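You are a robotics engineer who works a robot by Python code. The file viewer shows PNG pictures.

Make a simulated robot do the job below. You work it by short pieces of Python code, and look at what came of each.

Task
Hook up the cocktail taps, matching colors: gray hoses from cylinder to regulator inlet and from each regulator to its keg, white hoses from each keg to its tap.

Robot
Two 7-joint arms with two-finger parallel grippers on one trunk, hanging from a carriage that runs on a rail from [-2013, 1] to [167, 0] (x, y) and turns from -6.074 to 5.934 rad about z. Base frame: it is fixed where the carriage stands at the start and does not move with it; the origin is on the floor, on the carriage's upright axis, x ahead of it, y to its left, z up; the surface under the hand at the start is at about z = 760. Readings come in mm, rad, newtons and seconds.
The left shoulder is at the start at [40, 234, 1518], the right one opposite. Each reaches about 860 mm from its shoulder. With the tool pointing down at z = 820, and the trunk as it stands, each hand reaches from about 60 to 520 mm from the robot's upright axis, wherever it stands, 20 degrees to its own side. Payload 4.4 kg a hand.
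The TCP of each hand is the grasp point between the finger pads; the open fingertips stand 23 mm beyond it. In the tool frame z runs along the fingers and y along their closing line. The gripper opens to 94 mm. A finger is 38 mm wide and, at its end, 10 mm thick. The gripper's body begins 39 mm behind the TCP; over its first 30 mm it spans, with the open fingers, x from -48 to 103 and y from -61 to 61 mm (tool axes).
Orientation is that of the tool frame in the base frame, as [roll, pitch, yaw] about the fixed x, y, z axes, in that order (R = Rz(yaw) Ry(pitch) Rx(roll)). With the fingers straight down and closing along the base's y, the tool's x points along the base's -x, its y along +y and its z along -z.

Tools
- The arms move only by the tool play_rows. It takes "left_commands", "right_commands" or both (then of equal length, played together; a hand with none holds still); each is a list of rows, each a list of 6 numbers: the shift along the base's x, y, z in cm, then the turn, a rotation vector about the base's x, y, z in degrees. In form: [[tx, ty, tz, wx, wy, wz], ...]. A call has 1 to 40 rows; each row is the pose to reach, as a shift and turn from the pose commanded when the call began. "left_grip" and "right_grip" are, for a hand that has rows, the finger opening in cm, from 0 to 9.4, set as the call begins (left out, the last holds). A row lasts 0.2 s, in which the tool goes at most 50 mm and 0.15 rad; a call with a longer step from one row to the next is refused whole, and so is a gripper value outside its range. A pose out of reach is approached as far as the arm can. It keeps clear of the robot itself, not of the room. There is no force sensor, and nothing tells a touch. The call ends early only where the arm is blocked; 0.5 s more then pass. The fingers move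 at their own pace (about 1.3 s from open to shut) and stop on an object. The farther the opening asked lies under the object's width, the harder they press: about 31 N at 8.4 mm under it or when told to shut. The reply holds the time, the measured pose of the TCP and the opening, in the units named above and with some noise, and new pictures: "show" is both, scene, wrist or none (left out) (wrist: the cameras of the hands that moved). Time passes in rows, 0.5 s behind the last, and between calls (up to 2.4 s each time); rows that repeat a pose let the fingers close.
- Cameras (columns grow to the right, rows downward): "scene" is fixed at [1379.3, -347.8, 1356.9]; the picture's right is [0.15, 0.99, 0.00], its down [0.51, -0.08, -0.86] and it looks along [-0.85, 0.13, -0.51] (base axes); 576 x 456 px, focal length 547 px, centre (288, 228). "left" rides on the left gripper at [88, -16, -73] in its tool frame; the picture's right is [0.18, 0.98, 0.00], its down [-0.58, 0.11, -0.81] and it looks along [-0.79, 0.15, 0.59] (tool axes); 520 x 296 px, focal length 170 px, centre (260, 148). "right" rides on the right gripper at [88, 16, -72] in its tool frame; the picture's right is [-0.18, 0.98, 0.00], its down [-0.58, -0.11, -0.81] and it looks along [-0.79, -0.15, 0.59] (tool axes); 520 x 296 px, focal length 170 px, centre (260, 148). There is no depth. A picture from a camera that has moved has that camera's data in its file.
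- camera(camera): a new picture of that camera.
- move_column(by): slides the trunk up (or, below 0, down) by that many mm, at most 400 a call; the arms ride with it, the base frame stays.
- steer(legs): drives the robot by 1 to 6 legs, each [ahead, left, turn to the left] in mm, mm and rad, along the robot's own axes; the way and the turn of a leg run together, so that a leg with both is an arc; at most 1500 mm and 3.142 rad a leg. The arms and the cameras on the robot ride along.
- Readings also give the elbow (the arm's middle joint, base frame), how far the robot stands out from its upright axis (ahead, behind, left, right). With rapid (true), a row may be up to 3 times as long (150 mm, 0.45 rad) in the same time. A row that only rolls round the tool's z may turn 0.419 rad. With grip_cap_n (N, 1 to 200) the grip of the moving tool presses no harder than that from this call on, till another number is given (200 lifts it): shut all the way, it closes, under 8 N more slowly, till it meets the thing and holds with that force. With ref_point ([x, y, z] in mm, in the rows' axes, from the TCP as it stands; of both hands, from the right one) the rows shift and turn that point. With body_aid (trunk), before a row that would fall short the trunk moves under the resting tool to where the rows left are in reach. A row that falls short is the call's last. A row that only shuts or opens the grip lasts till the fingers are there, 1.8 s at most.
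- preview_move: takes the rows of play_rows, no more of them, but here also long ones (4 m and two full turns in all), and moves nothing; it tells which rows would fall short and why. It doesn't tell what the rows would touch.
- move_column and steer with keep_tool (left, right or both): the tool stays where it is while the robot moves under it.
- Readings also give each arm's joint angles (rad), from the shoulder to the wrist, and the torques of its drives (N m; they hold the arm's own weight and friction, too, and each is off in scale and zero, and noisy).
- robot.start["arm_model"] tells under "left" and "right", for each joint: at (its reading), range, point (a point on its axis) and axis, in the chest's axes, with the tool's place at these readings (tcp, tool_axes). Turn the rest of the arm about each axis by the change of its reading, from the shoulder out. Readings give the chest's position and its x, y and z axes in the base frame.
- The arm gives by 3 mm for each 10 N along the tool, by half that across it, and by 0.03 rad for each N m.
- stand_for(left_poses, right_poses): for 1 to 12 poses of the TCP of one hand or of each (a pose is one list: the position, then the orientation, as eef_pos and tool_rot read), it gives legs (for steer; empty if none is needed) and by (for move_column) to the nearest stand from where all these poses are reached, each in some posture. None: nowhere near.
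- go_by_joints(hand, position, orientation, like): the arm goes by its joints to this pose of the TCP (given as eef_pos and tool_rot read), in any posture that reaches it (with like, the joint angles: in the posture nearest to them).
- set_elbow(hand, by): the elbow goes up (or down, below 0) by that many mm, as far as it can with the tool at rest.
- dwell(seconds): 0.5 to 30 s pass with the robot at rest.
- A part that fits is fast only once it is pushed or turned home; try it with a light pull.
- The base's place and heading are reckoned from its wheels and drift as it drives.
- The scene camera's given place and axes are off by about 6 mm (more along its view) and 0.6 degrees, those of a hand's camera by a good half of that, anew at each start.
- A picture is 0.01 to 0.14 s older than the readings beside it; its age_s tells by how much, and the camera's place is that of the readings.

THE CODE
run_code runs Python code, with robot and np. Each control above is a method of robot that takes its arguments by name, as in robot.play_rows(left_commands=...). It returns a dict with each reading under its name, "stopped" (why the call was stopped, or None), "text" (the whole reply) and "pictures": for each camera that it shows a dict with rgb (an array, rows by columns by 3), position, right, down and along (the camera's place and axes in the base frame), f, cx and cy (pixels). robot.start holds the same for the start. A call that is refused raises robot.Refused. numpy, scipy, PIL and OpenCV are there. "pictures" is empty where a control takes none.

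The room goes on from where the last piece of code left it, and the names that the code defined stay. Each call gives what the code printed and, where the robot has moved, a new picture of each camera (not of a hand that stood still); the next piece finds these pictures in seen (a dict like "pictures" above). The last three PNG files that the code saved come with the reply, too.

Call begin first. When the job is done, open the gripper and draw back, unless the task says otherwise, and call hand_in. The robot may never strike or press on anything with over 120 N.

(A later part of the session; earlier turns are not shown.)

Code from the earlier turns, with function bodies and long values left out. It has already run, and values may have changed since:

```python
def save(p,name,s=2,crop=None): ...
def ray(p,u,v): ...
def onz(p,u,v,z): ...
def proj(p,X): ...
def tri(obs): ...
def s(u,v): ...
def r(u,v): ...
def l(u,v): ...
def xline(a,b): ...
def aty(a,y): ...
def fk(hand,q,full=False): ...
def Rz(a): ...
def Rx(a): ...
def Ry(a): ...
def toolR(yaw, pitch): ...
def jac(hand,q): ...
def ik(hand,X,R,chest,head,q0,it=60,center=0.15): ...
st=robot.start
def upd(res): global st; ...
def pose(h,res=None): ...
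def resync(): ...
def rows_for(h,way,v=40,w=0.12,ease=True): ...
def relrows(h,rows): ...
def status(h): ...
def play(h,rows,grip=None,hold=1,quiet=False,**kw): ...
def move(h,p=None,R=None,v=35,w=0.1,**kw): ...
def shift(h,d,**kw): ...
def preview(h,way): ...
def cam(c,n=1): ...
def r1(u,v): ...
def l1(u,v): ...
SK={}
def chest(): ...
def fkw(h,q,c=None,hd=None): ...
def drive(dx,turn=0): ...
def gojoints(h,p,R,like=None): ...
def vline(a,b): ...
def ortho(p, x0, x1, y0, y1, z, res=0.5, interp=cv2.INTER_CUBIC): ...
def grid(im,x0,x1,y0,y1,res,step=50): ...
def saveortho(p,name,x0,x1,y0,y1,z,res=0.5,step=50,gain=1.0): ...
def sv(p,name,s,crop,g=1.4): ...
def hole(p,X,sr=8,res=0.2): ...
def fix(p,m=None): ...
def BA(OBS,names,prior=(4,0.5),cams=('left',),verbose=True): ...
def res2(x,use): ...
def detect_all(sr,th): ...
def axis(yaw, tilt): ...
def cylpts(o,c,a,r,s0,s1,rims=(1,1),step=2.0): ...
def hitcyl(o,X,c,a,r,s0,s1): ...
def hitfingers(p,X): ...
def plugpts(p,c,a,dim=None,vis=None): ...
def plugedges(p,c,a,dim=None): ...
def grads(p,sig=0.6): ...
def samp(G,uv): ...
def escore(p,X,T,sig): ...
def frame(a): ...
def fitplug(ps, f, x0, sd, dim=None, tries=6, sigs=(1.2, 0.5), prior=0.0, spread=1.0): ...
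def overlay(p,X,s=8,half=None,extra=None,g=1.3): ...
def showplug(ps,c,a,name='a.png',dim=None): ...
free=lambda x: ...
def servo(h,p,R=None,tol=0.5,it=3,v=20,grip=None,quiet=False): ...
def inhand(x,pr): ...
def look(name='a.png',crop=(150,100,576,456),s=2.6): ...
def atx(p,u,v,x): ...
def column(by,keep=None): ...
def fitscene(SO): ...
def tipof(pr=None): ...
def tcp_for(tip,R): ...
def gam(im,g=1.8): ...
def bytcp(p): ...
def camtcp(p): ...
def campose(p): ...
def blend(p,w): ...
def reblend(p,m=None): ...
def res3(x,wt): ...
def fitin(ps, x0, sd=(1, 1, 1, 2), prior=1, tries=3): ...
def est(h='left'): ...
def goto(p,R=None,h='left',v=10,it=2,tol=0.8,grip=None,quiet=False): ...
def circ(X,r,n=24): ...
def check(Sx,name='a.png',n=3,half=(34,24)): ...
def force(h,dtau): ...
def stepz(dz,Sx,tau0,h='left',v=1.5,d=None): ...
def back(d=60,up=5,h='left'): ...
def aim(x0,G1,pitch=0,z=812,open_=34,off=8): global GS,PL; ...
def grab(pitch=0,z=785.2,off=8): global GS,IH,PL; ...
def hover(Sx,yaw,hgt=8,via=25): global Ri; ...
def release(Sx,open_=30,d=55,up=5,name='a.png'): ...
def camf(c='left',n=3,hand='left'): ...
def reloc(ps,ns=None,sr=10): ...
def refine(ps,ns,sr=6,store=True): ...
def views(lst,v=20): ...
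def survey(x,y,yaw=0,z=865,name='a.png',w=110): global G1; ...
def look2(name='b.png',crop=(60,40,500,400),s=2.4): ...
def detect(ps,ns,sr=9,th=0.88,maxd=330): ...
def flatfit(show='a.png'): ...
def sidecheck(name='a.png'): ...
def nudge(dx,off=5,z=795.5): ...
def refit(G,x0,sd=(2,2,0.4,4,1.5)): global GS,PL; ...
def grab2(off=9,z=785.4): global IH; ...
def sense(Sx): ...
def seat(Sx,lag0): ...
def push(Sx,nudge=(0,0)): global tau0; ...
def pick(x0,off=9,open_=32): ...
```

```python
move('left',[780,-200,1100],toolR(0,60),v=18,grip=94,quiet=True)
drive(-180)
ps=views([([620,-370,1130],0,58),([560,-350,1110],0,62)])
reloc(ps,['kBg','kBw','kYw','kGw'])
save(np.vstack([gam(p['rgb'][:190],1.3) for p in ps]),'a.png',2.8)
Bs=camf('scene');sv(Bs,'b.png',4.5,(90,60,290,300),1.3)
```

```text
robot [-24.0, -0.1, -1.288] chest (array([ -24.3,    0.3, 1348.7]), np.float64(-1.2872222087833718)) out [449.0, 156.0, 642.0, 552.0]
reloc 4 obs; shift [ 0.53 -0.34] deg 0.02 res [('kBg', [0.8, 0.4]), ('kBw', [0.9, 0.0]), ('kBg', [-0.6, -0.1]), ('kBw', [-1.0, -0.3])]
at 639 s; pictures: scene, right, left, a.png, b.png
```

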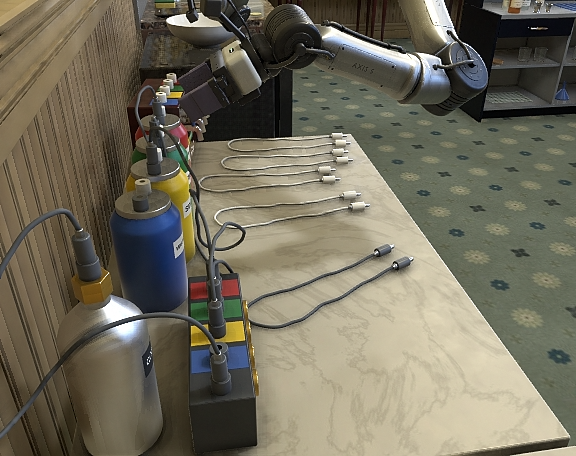

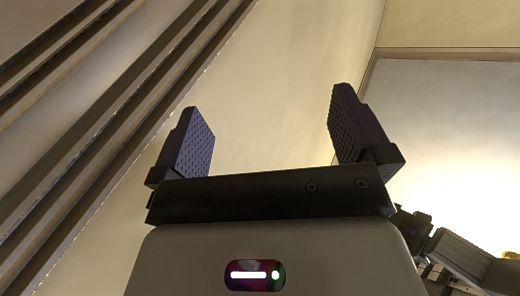

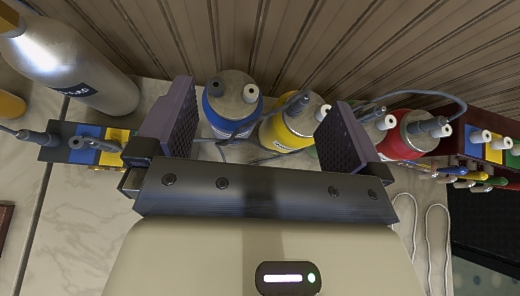

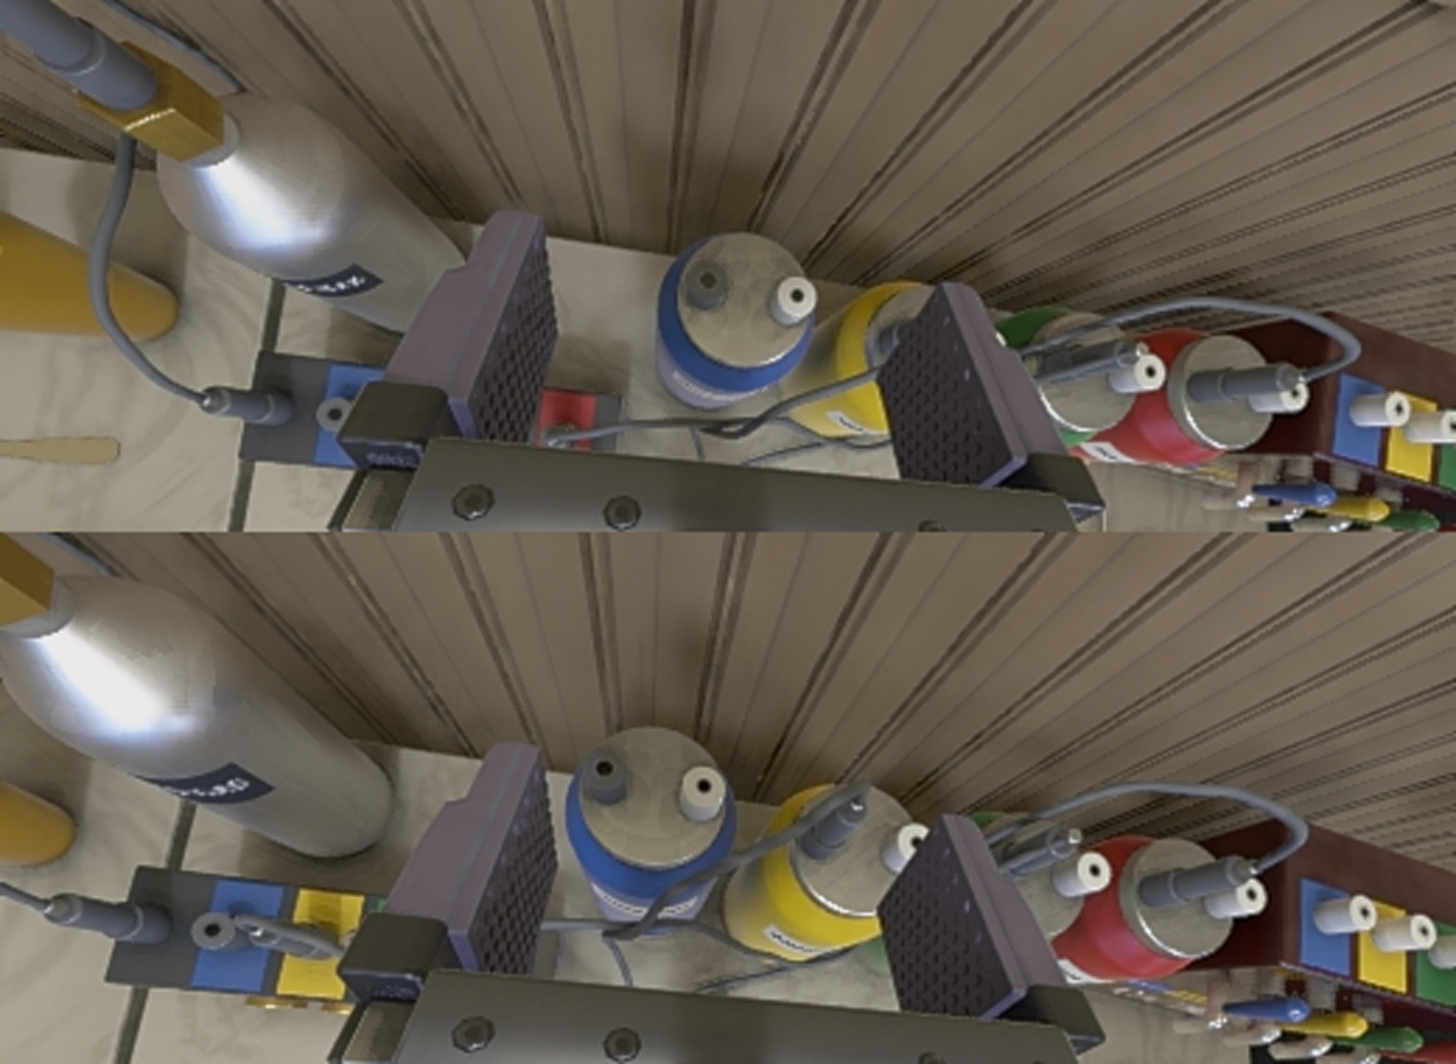

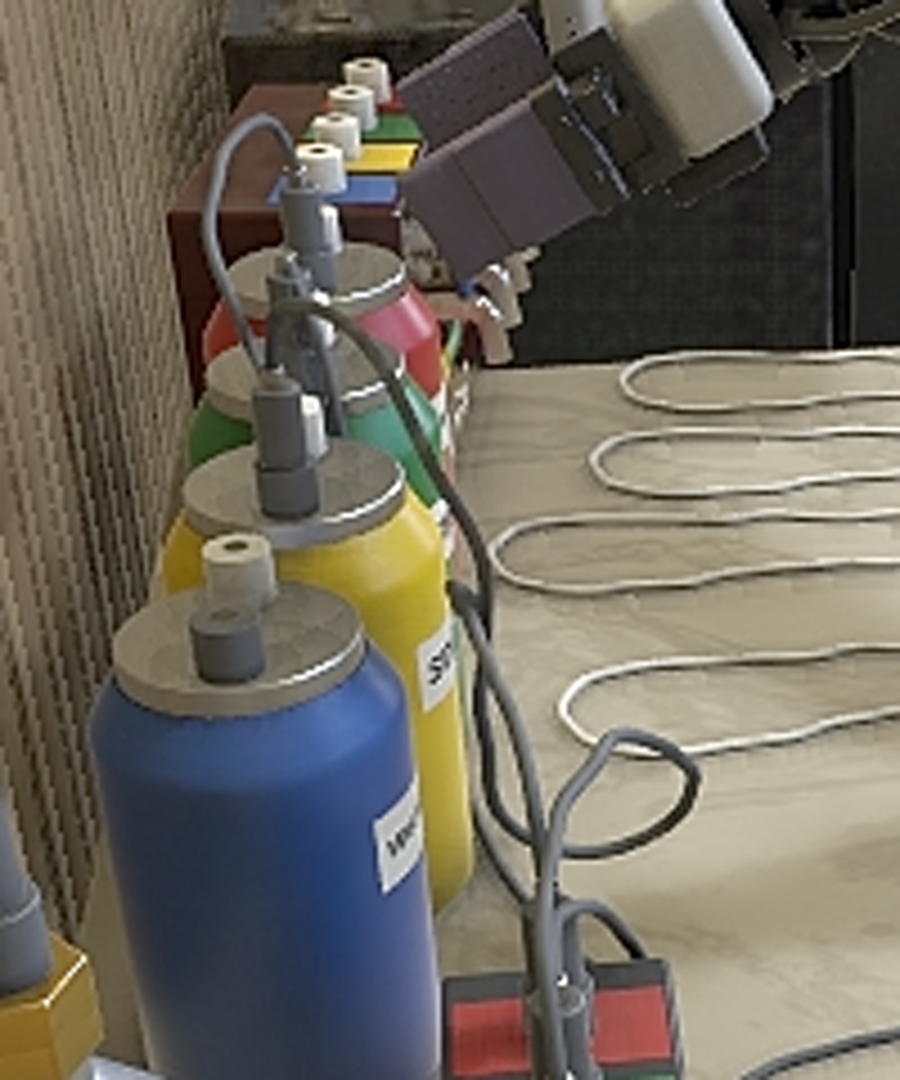

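```python
move('left',[560,-180,1050],toolR(10,55),v=20,quiet=True)
move('left',[555,-50,930],toolR(20,42),v=20,quiet=True)
survey(552,-22,22)
```

```text
[-0.733, 0.278, 0.698, 1.862, 1.002, -0.831, 2.525]
at 645 s; pictures: scene, left, a.png
```

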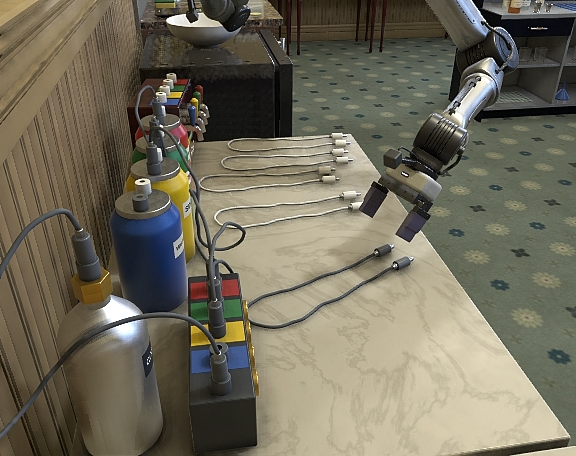

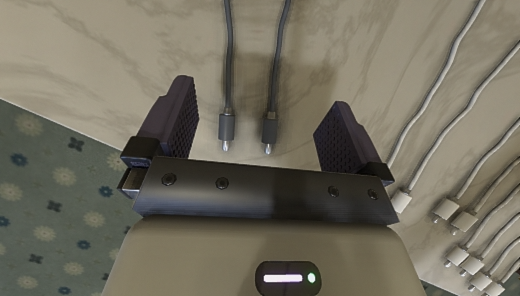

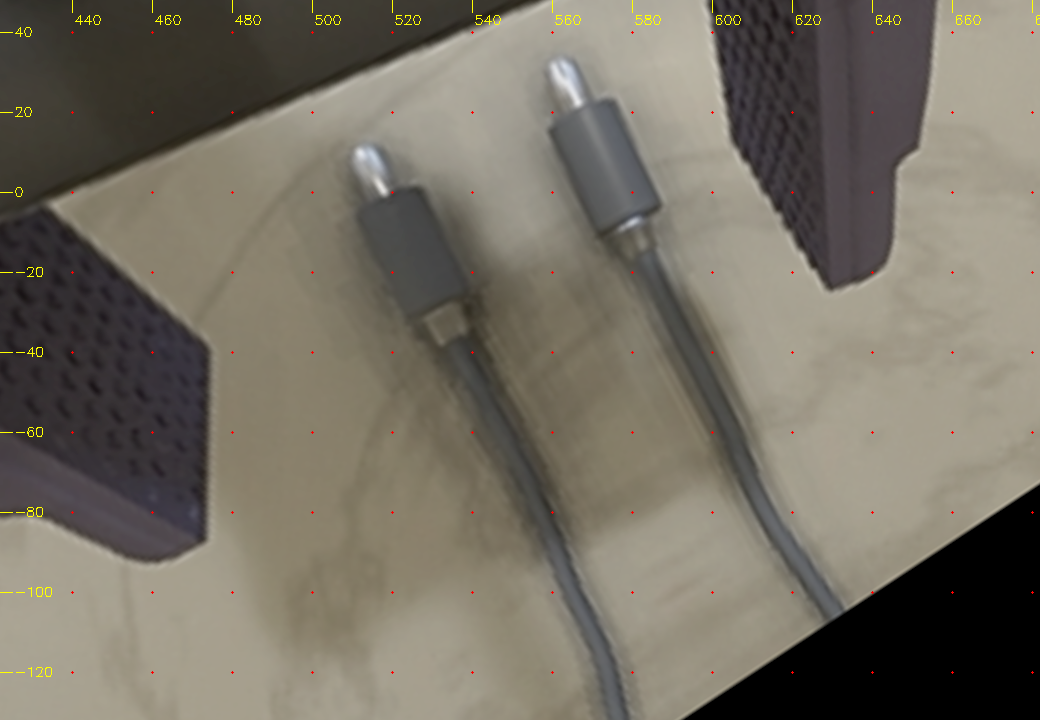

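```python
print(st['left_elbow'])
upd(robot.set_elbow(hand='left',by=-70));resync();status('left')
preview('left',[([528,-22,830],toolR(24,0)),([528,-22,786],None)])
```

```text
[268.4, 273.2, 1068.4]
left at [551.7 -21.7 864.7] err [0. 0. 0.] rot err [0. 0. 0.] grip 93.9 q [-0.436, 0.019, 1.005, 1.861, 0.89, -1.196, 2.218] elb [205.2, 174.8, 1003.1] chest z 1347.2
every row is in reach
at 646 s; pictures: scene
```

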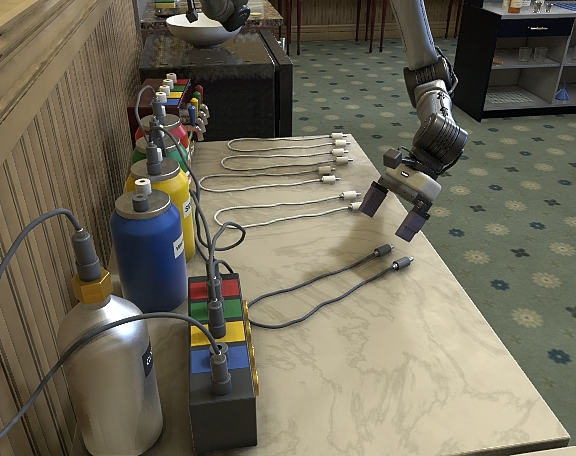

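```python
pick([525.5,-15,769.3,24,0])
```

```text
plug [525.2  -16.81 769.42  25.16   2.88] -3.93 q [-0.351, 0.141, 0.752, 1.766, 0.332, -1.597, 2.604]
at [528.3  -23.28 786.07] plug before closing, tool frame [-6.24  0.17 15.32] tilt 3.9 skew 0.3
grip 17.4
IH [-6.64 -0.76 15.5   3.14] -4.23
flat: zt 16.9 tl 0.2 -> [-8.16 -0.34 17.    0.44] -4.09
IH used [-7.7  -0.46 16.55  1.25]
at 656 s; pictures: scene, left, b.png, a.png
```

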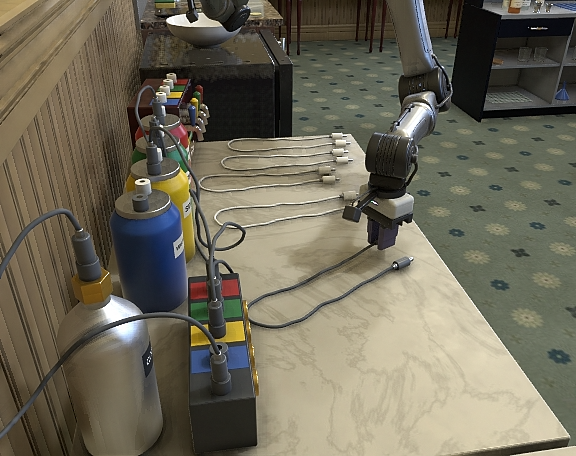

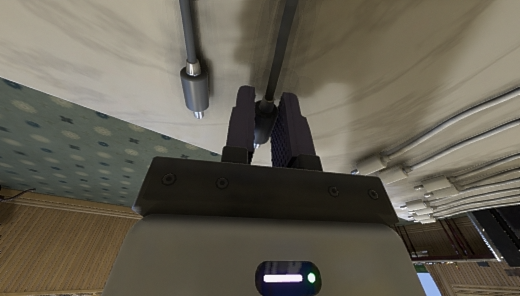

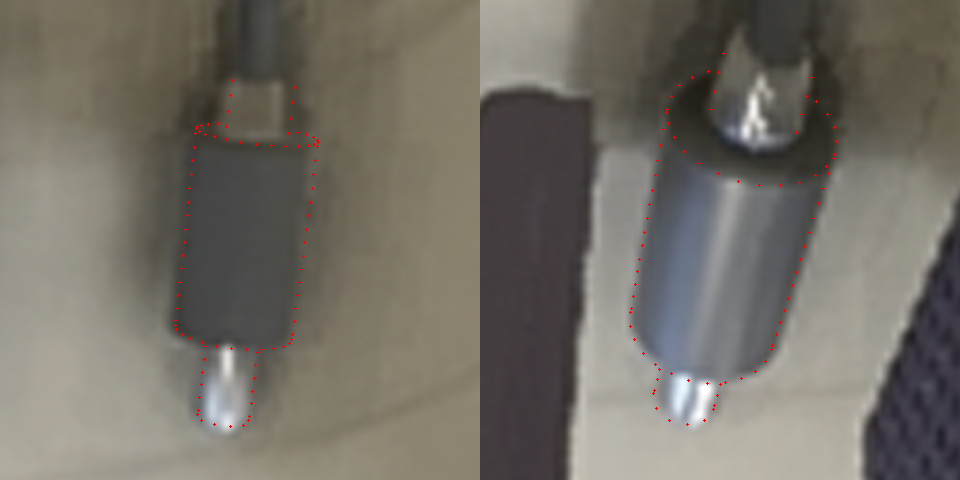

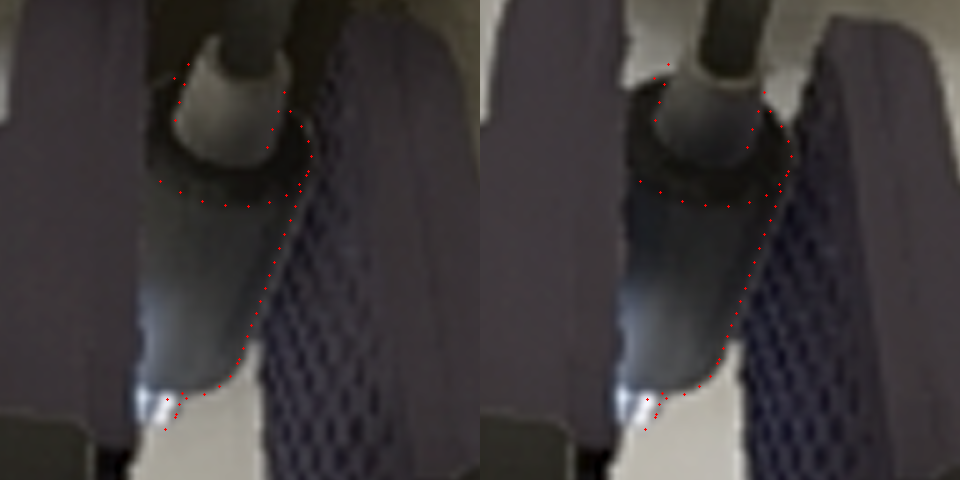

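```python
move('left',[550,-80,900],toolR(20,25),v=12,quiet=True)
move('left',[590,-210,1050],toolR(15,60),v=12,quiet=True)
move('left',[605,-330,1085],toolR(12,82),v=8,hold=2,quiet=True)
look2('a.png')
move('left',[612,-410,1070],toolR(8,88),v=6,hold=2,quiet=True)
look2('b.png')
```

```text
at 669 s; pictures: scene, left, a.png, b.png
```

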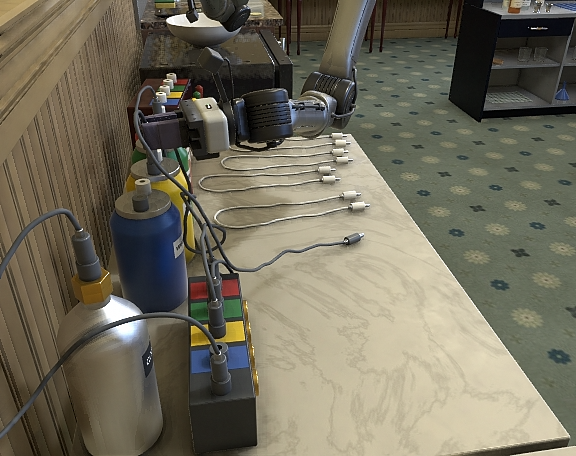

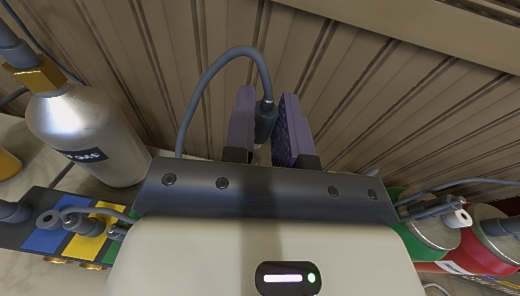

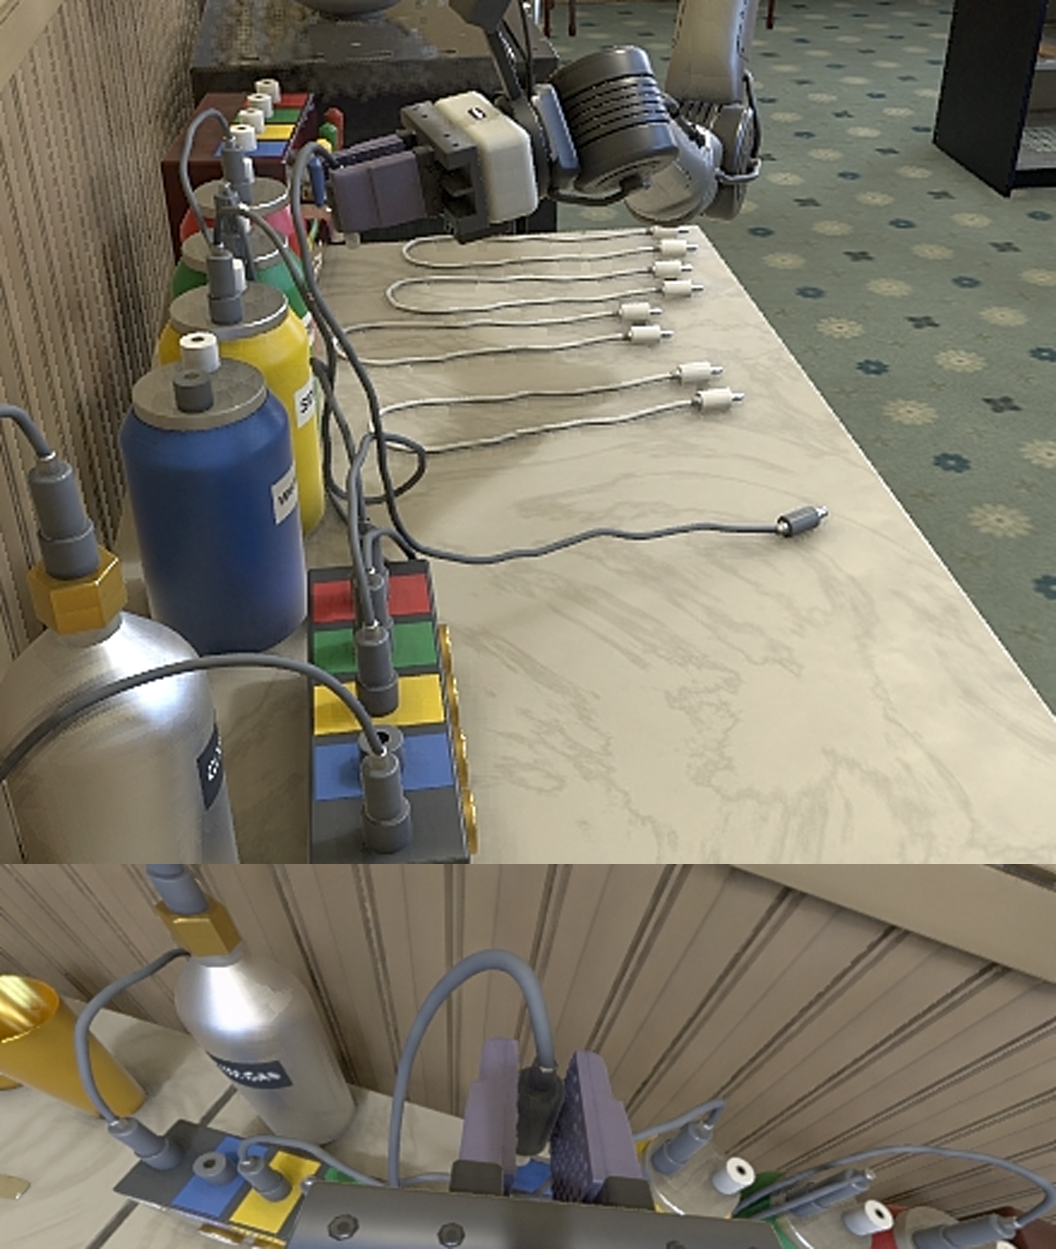

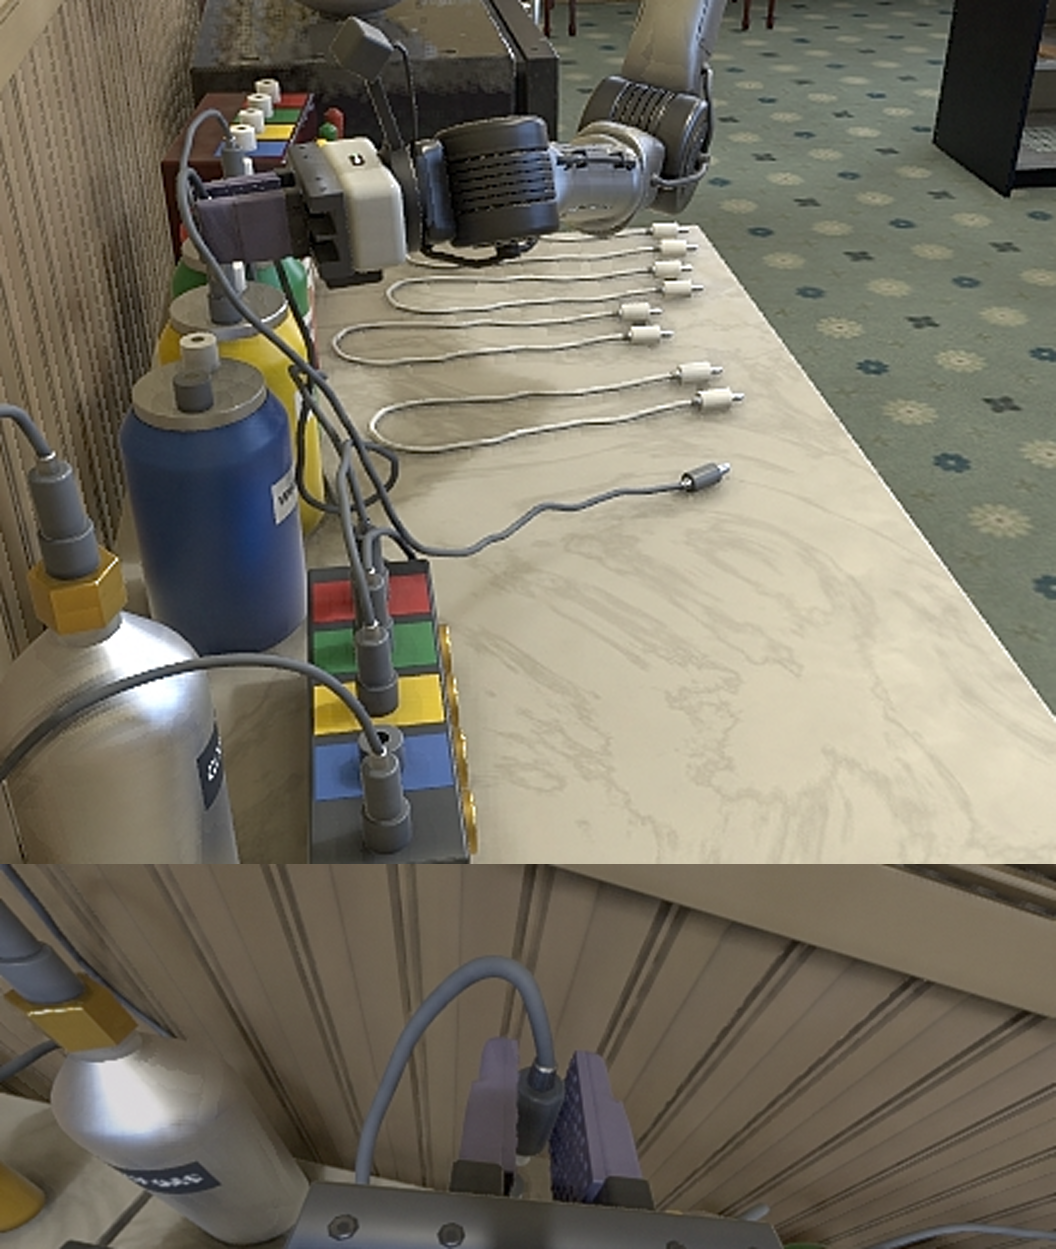

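```python
A,B=hover(SK['kBg'],8,hgt=9,via=25);look2()
```

```text
goto left at [ 613.64 -433.27 1016.35] miss [ 0.02  0.49 -0.97] rot [-0.14  0.06  0.27] grip 17.4 q [0.36, 0.106, 0.737, 1.36, 1.279, -0.899, 1.751]
tip-socket (model) [0.06 0.42 8.07] axis [-0. -0. -1.]
at 674 s; pictures: scene, left, a.png, b.png
```

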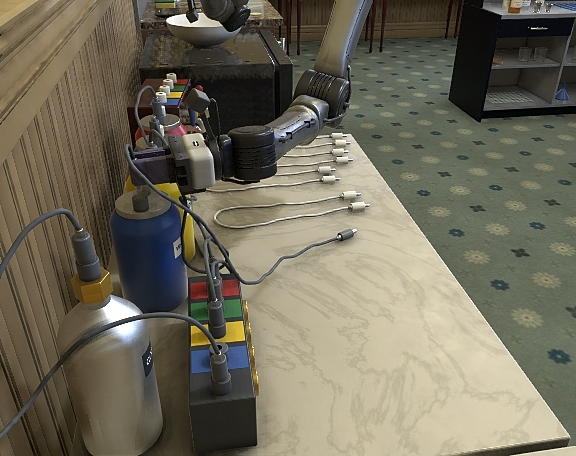

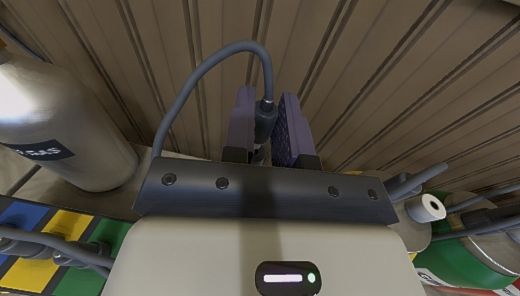

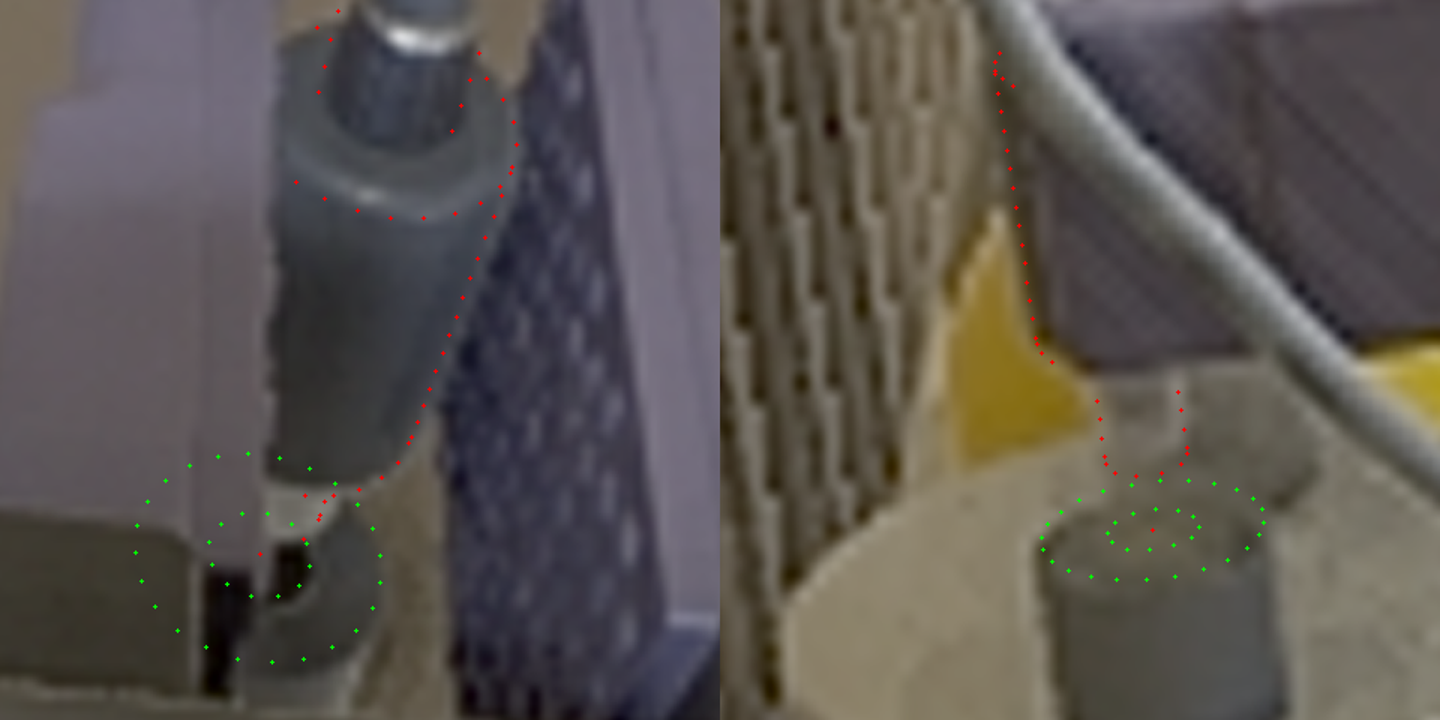

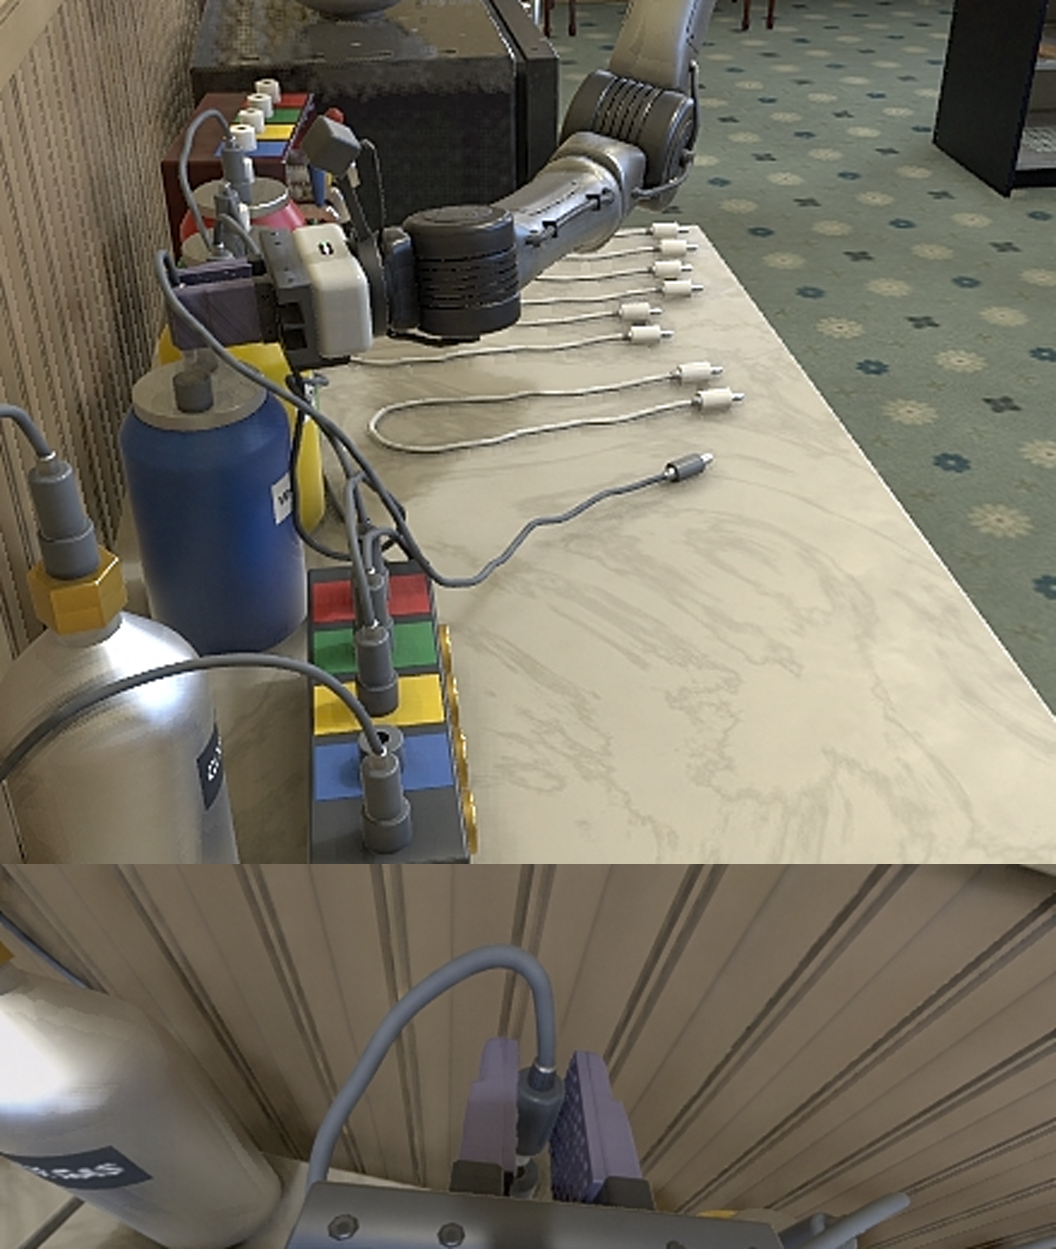

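```python
ok=push(SK['kBg'],(0,0));print(ok)
```

```text
push (tip z, lag, Fz) [(2.7, 0.4, 0), (1.2, 0.9, 0), (-0.6, 1.0, 0), (-2.7, 0.9, 0), (-4.2, 1.5, 0), (-6.6, 1.0, -2), (-7.4, 2.2, -4), (-9.9, 1.7, -4), (-10.7, 2.9, -6), (-11.6, 3.9, -9), (-11.4, 6.1, -10), (-15.0, 4.6, -10), (-15.7, 5.8, -12), (-16.6, 6.9, -15), (-16.6, 8.7, -19), (-16.2, 11.1, -22)] tip [  0.3   -1.54 -16.2 ]
pull [(-16.2, 1.5, -2), (-16.2, 0.4, -2), (-16.2, -0.8, 0), (-16.3, -2.1, 4)]
press -16.8 -20
rest -16.4 [ 0.  4. -2.]
HELD
True
at 690 s; pictures: scene, left
```

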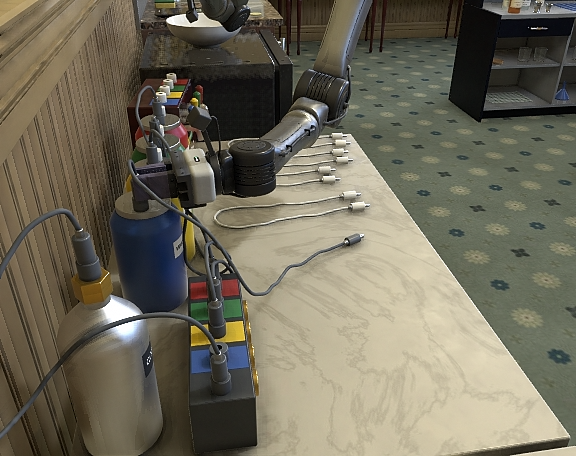

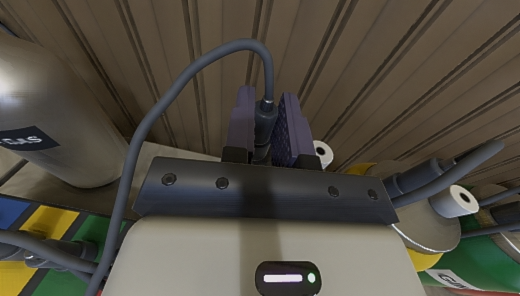

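```python
release(SK['kBg']);look2()
```

```text
at 694 s; pictures: scene, left, a.png, b.png
```

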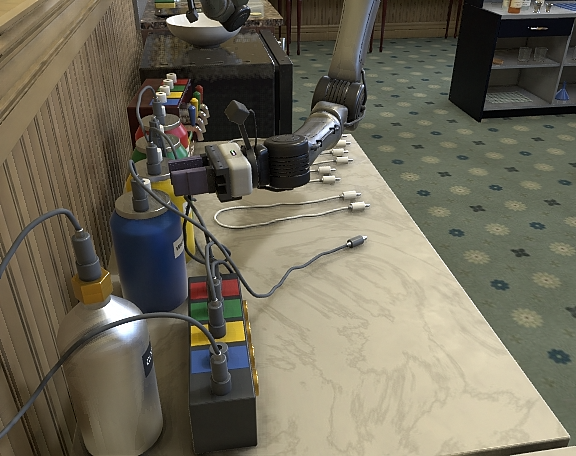

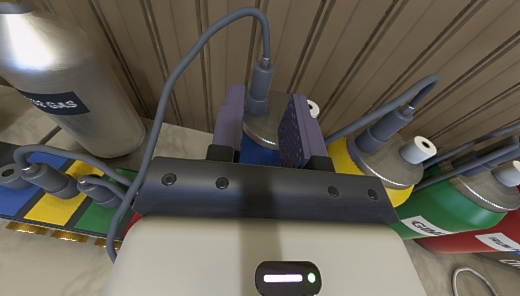

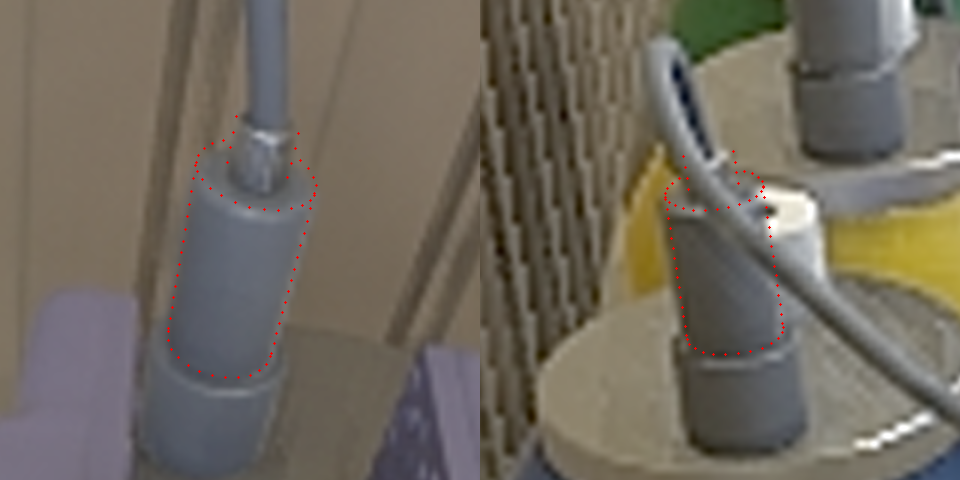

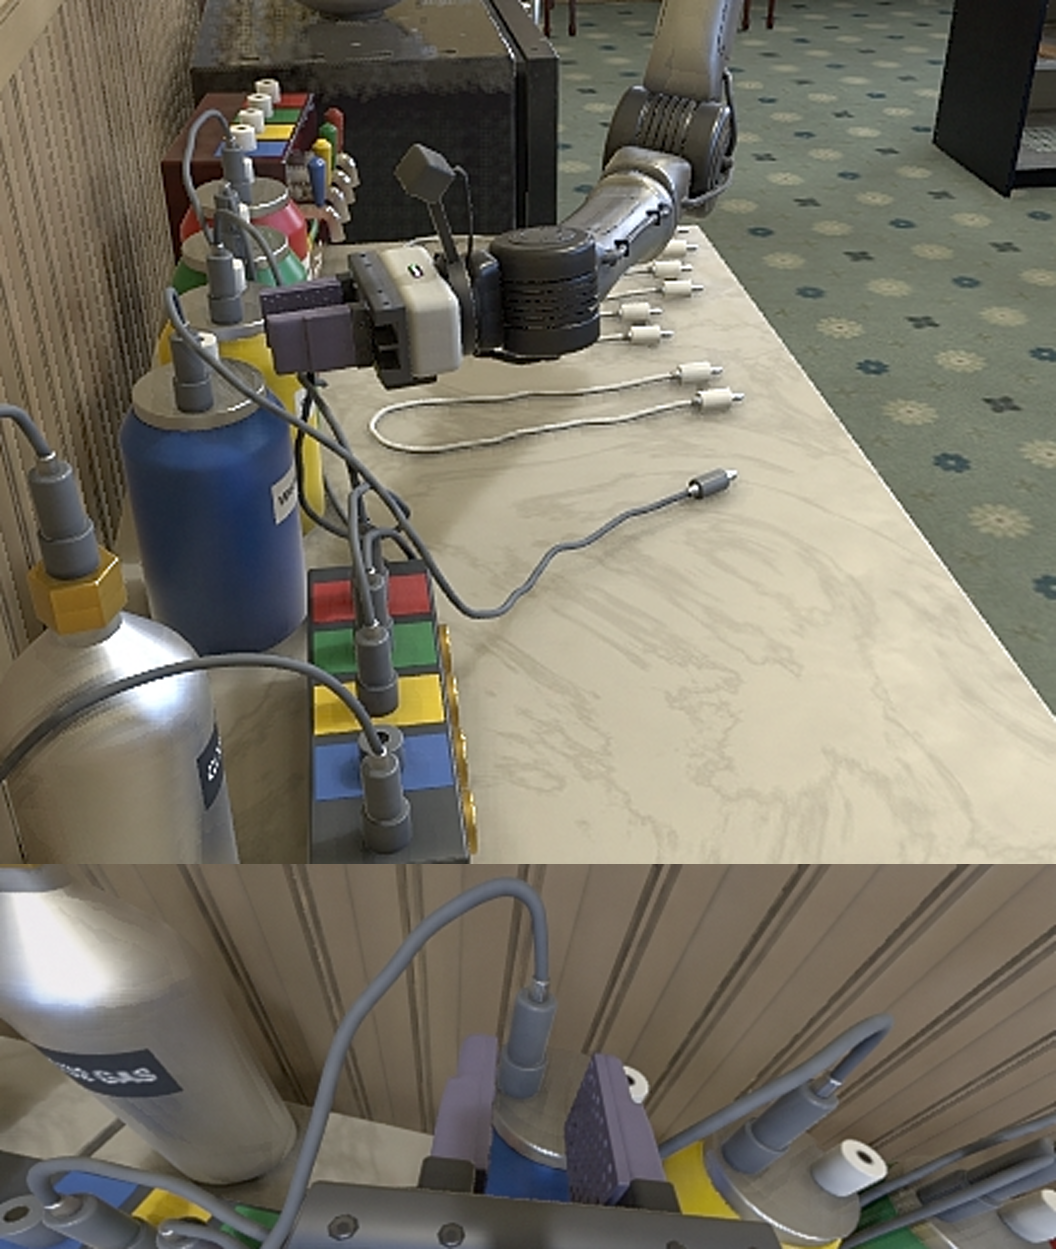

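```python
B=camf('scene');P=onz(B,356,241.5,769);print(P,onz(B,347,246,769),onz(B,366,238,769))
back(90,25)
move('left',[P[0]+10,-150,1000],toolR(20,45),v=18,quiet=True)
survey(P[0],P[1],25)
```

```text
[481.59 -58.98 769.  ] [495.18 -81.29 769.  ] [471.73 -35.15 769.  ]
[-0.438, -0.162, 0.909, 2.039, 0.71, -1.154, 2.33]
at 701 s; pictures: scene, left, a.png
```

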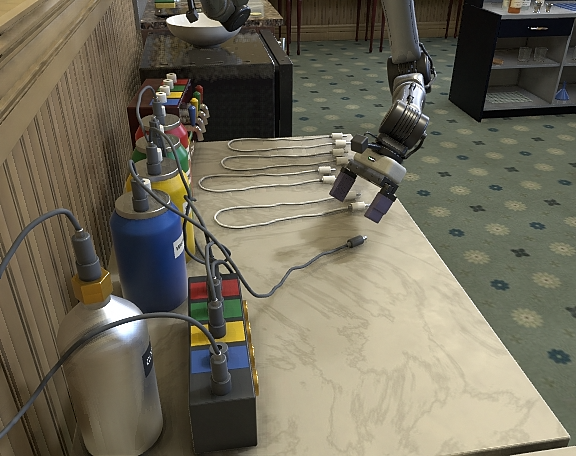

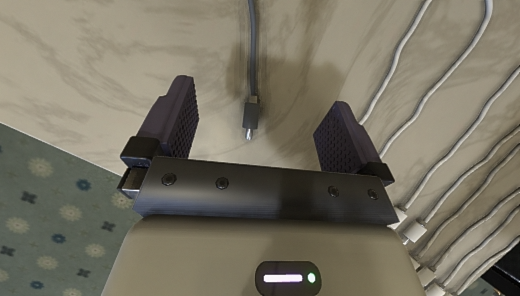

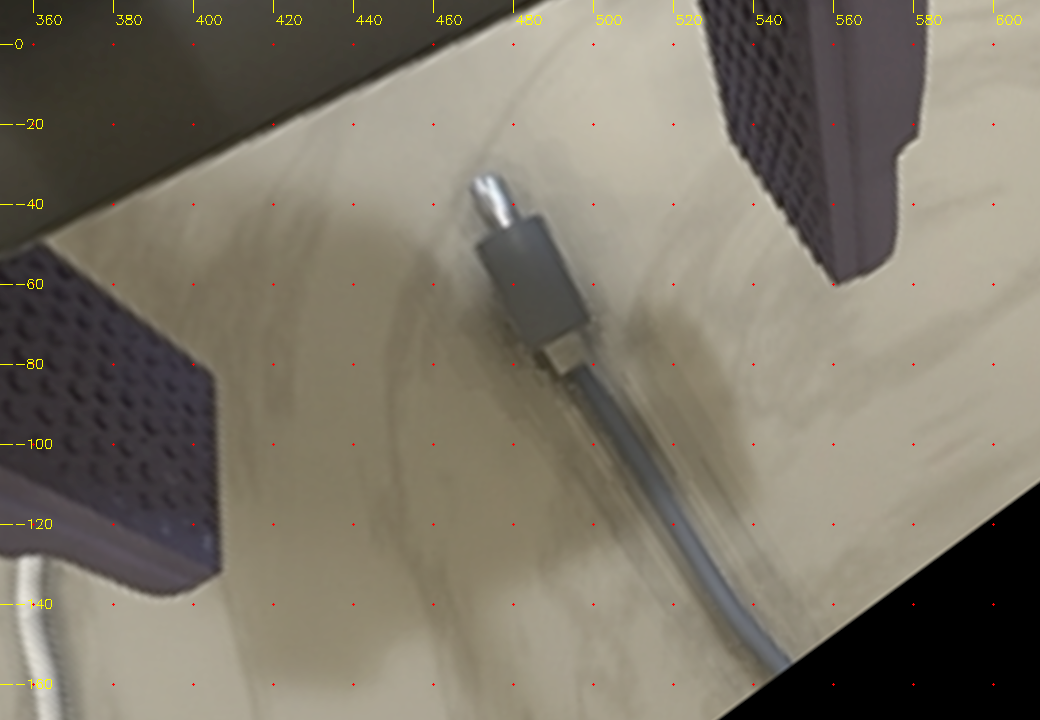

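```python
pick([485.2,-59.5,769.3,24.5,0],off=9,open_=32)
```

```text
plug [485.18 -60.72 770.08  27.65   3.66] -4.42 q [-0.264, 0.007, 0.733, 1.84, 0.175, -1.642, 2.639]
at [490.12 -67.94 785.04] plug before closing, tool frame [-9.25  1.13 15.69] tilt 3.4 skew -1.6
grip 17.5
IH [-9.24 -0.57 15.84  2.08] -4.3
flat: zt 15.8 tl -0.1 -> [-9.66 -0.47 16.06  0.1 ] -4.16
IH used [-9.53 -0.5  16.    0.69]
at 711 s; pictures: scene, left, b.png, a.png
```

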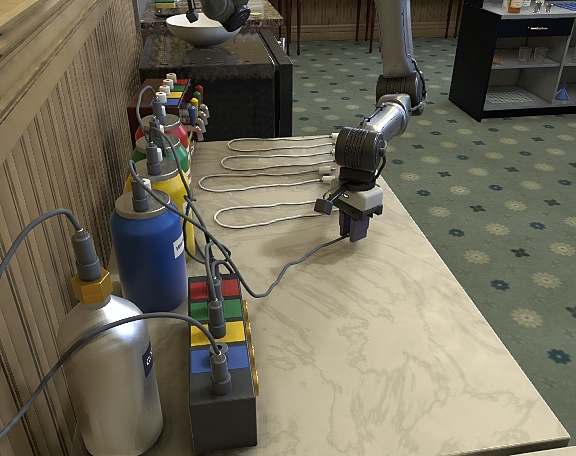

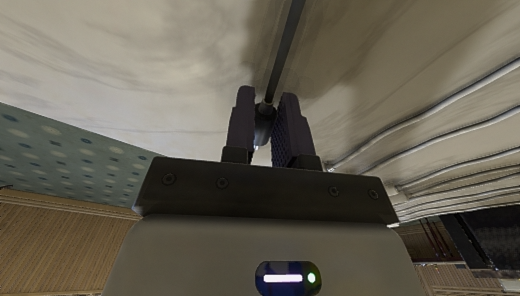

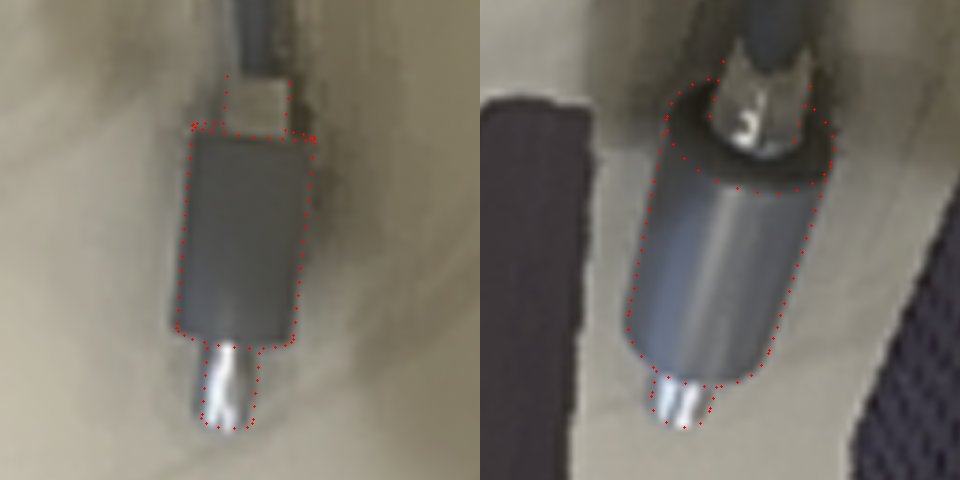

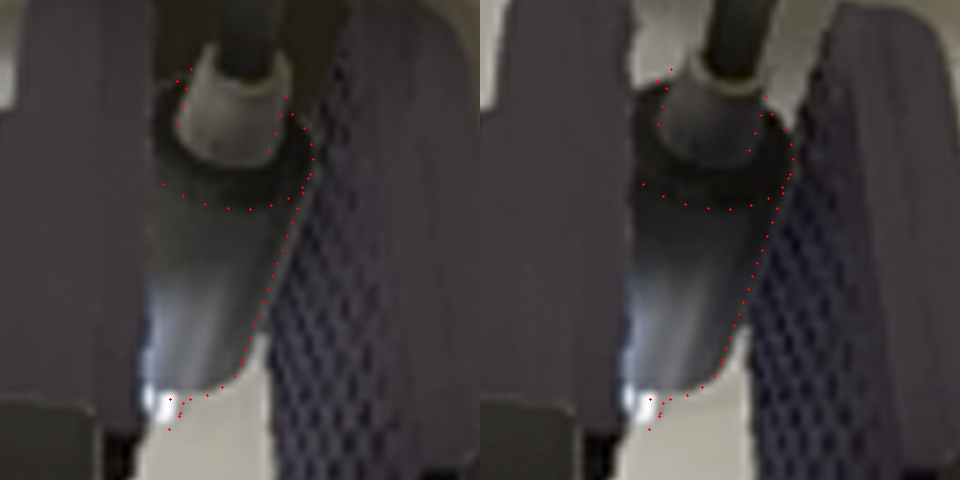

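```python
move('left',[540,-120,900],toolR(10,45),v=12,quiet=True)
drive(160-chest()[0][0] if np.ndim(chest()[0]) else 184)
print(est()[0],chest())
look2()
```

```text
robot [161.7, 1.1, -1.285] chest (array([ 161.4,   -0.1, 1349. ]), np.float64(-1.289186240322313)) out [449.0, 125.0, 578.0, 551.0]
[ 726.23 -122.72  900.76] (array([ 161.4,   -0.1, 1349. ]), np.float64(-1.289186240322313))
at 716 s; pictures: scene, right, left, b.png
```

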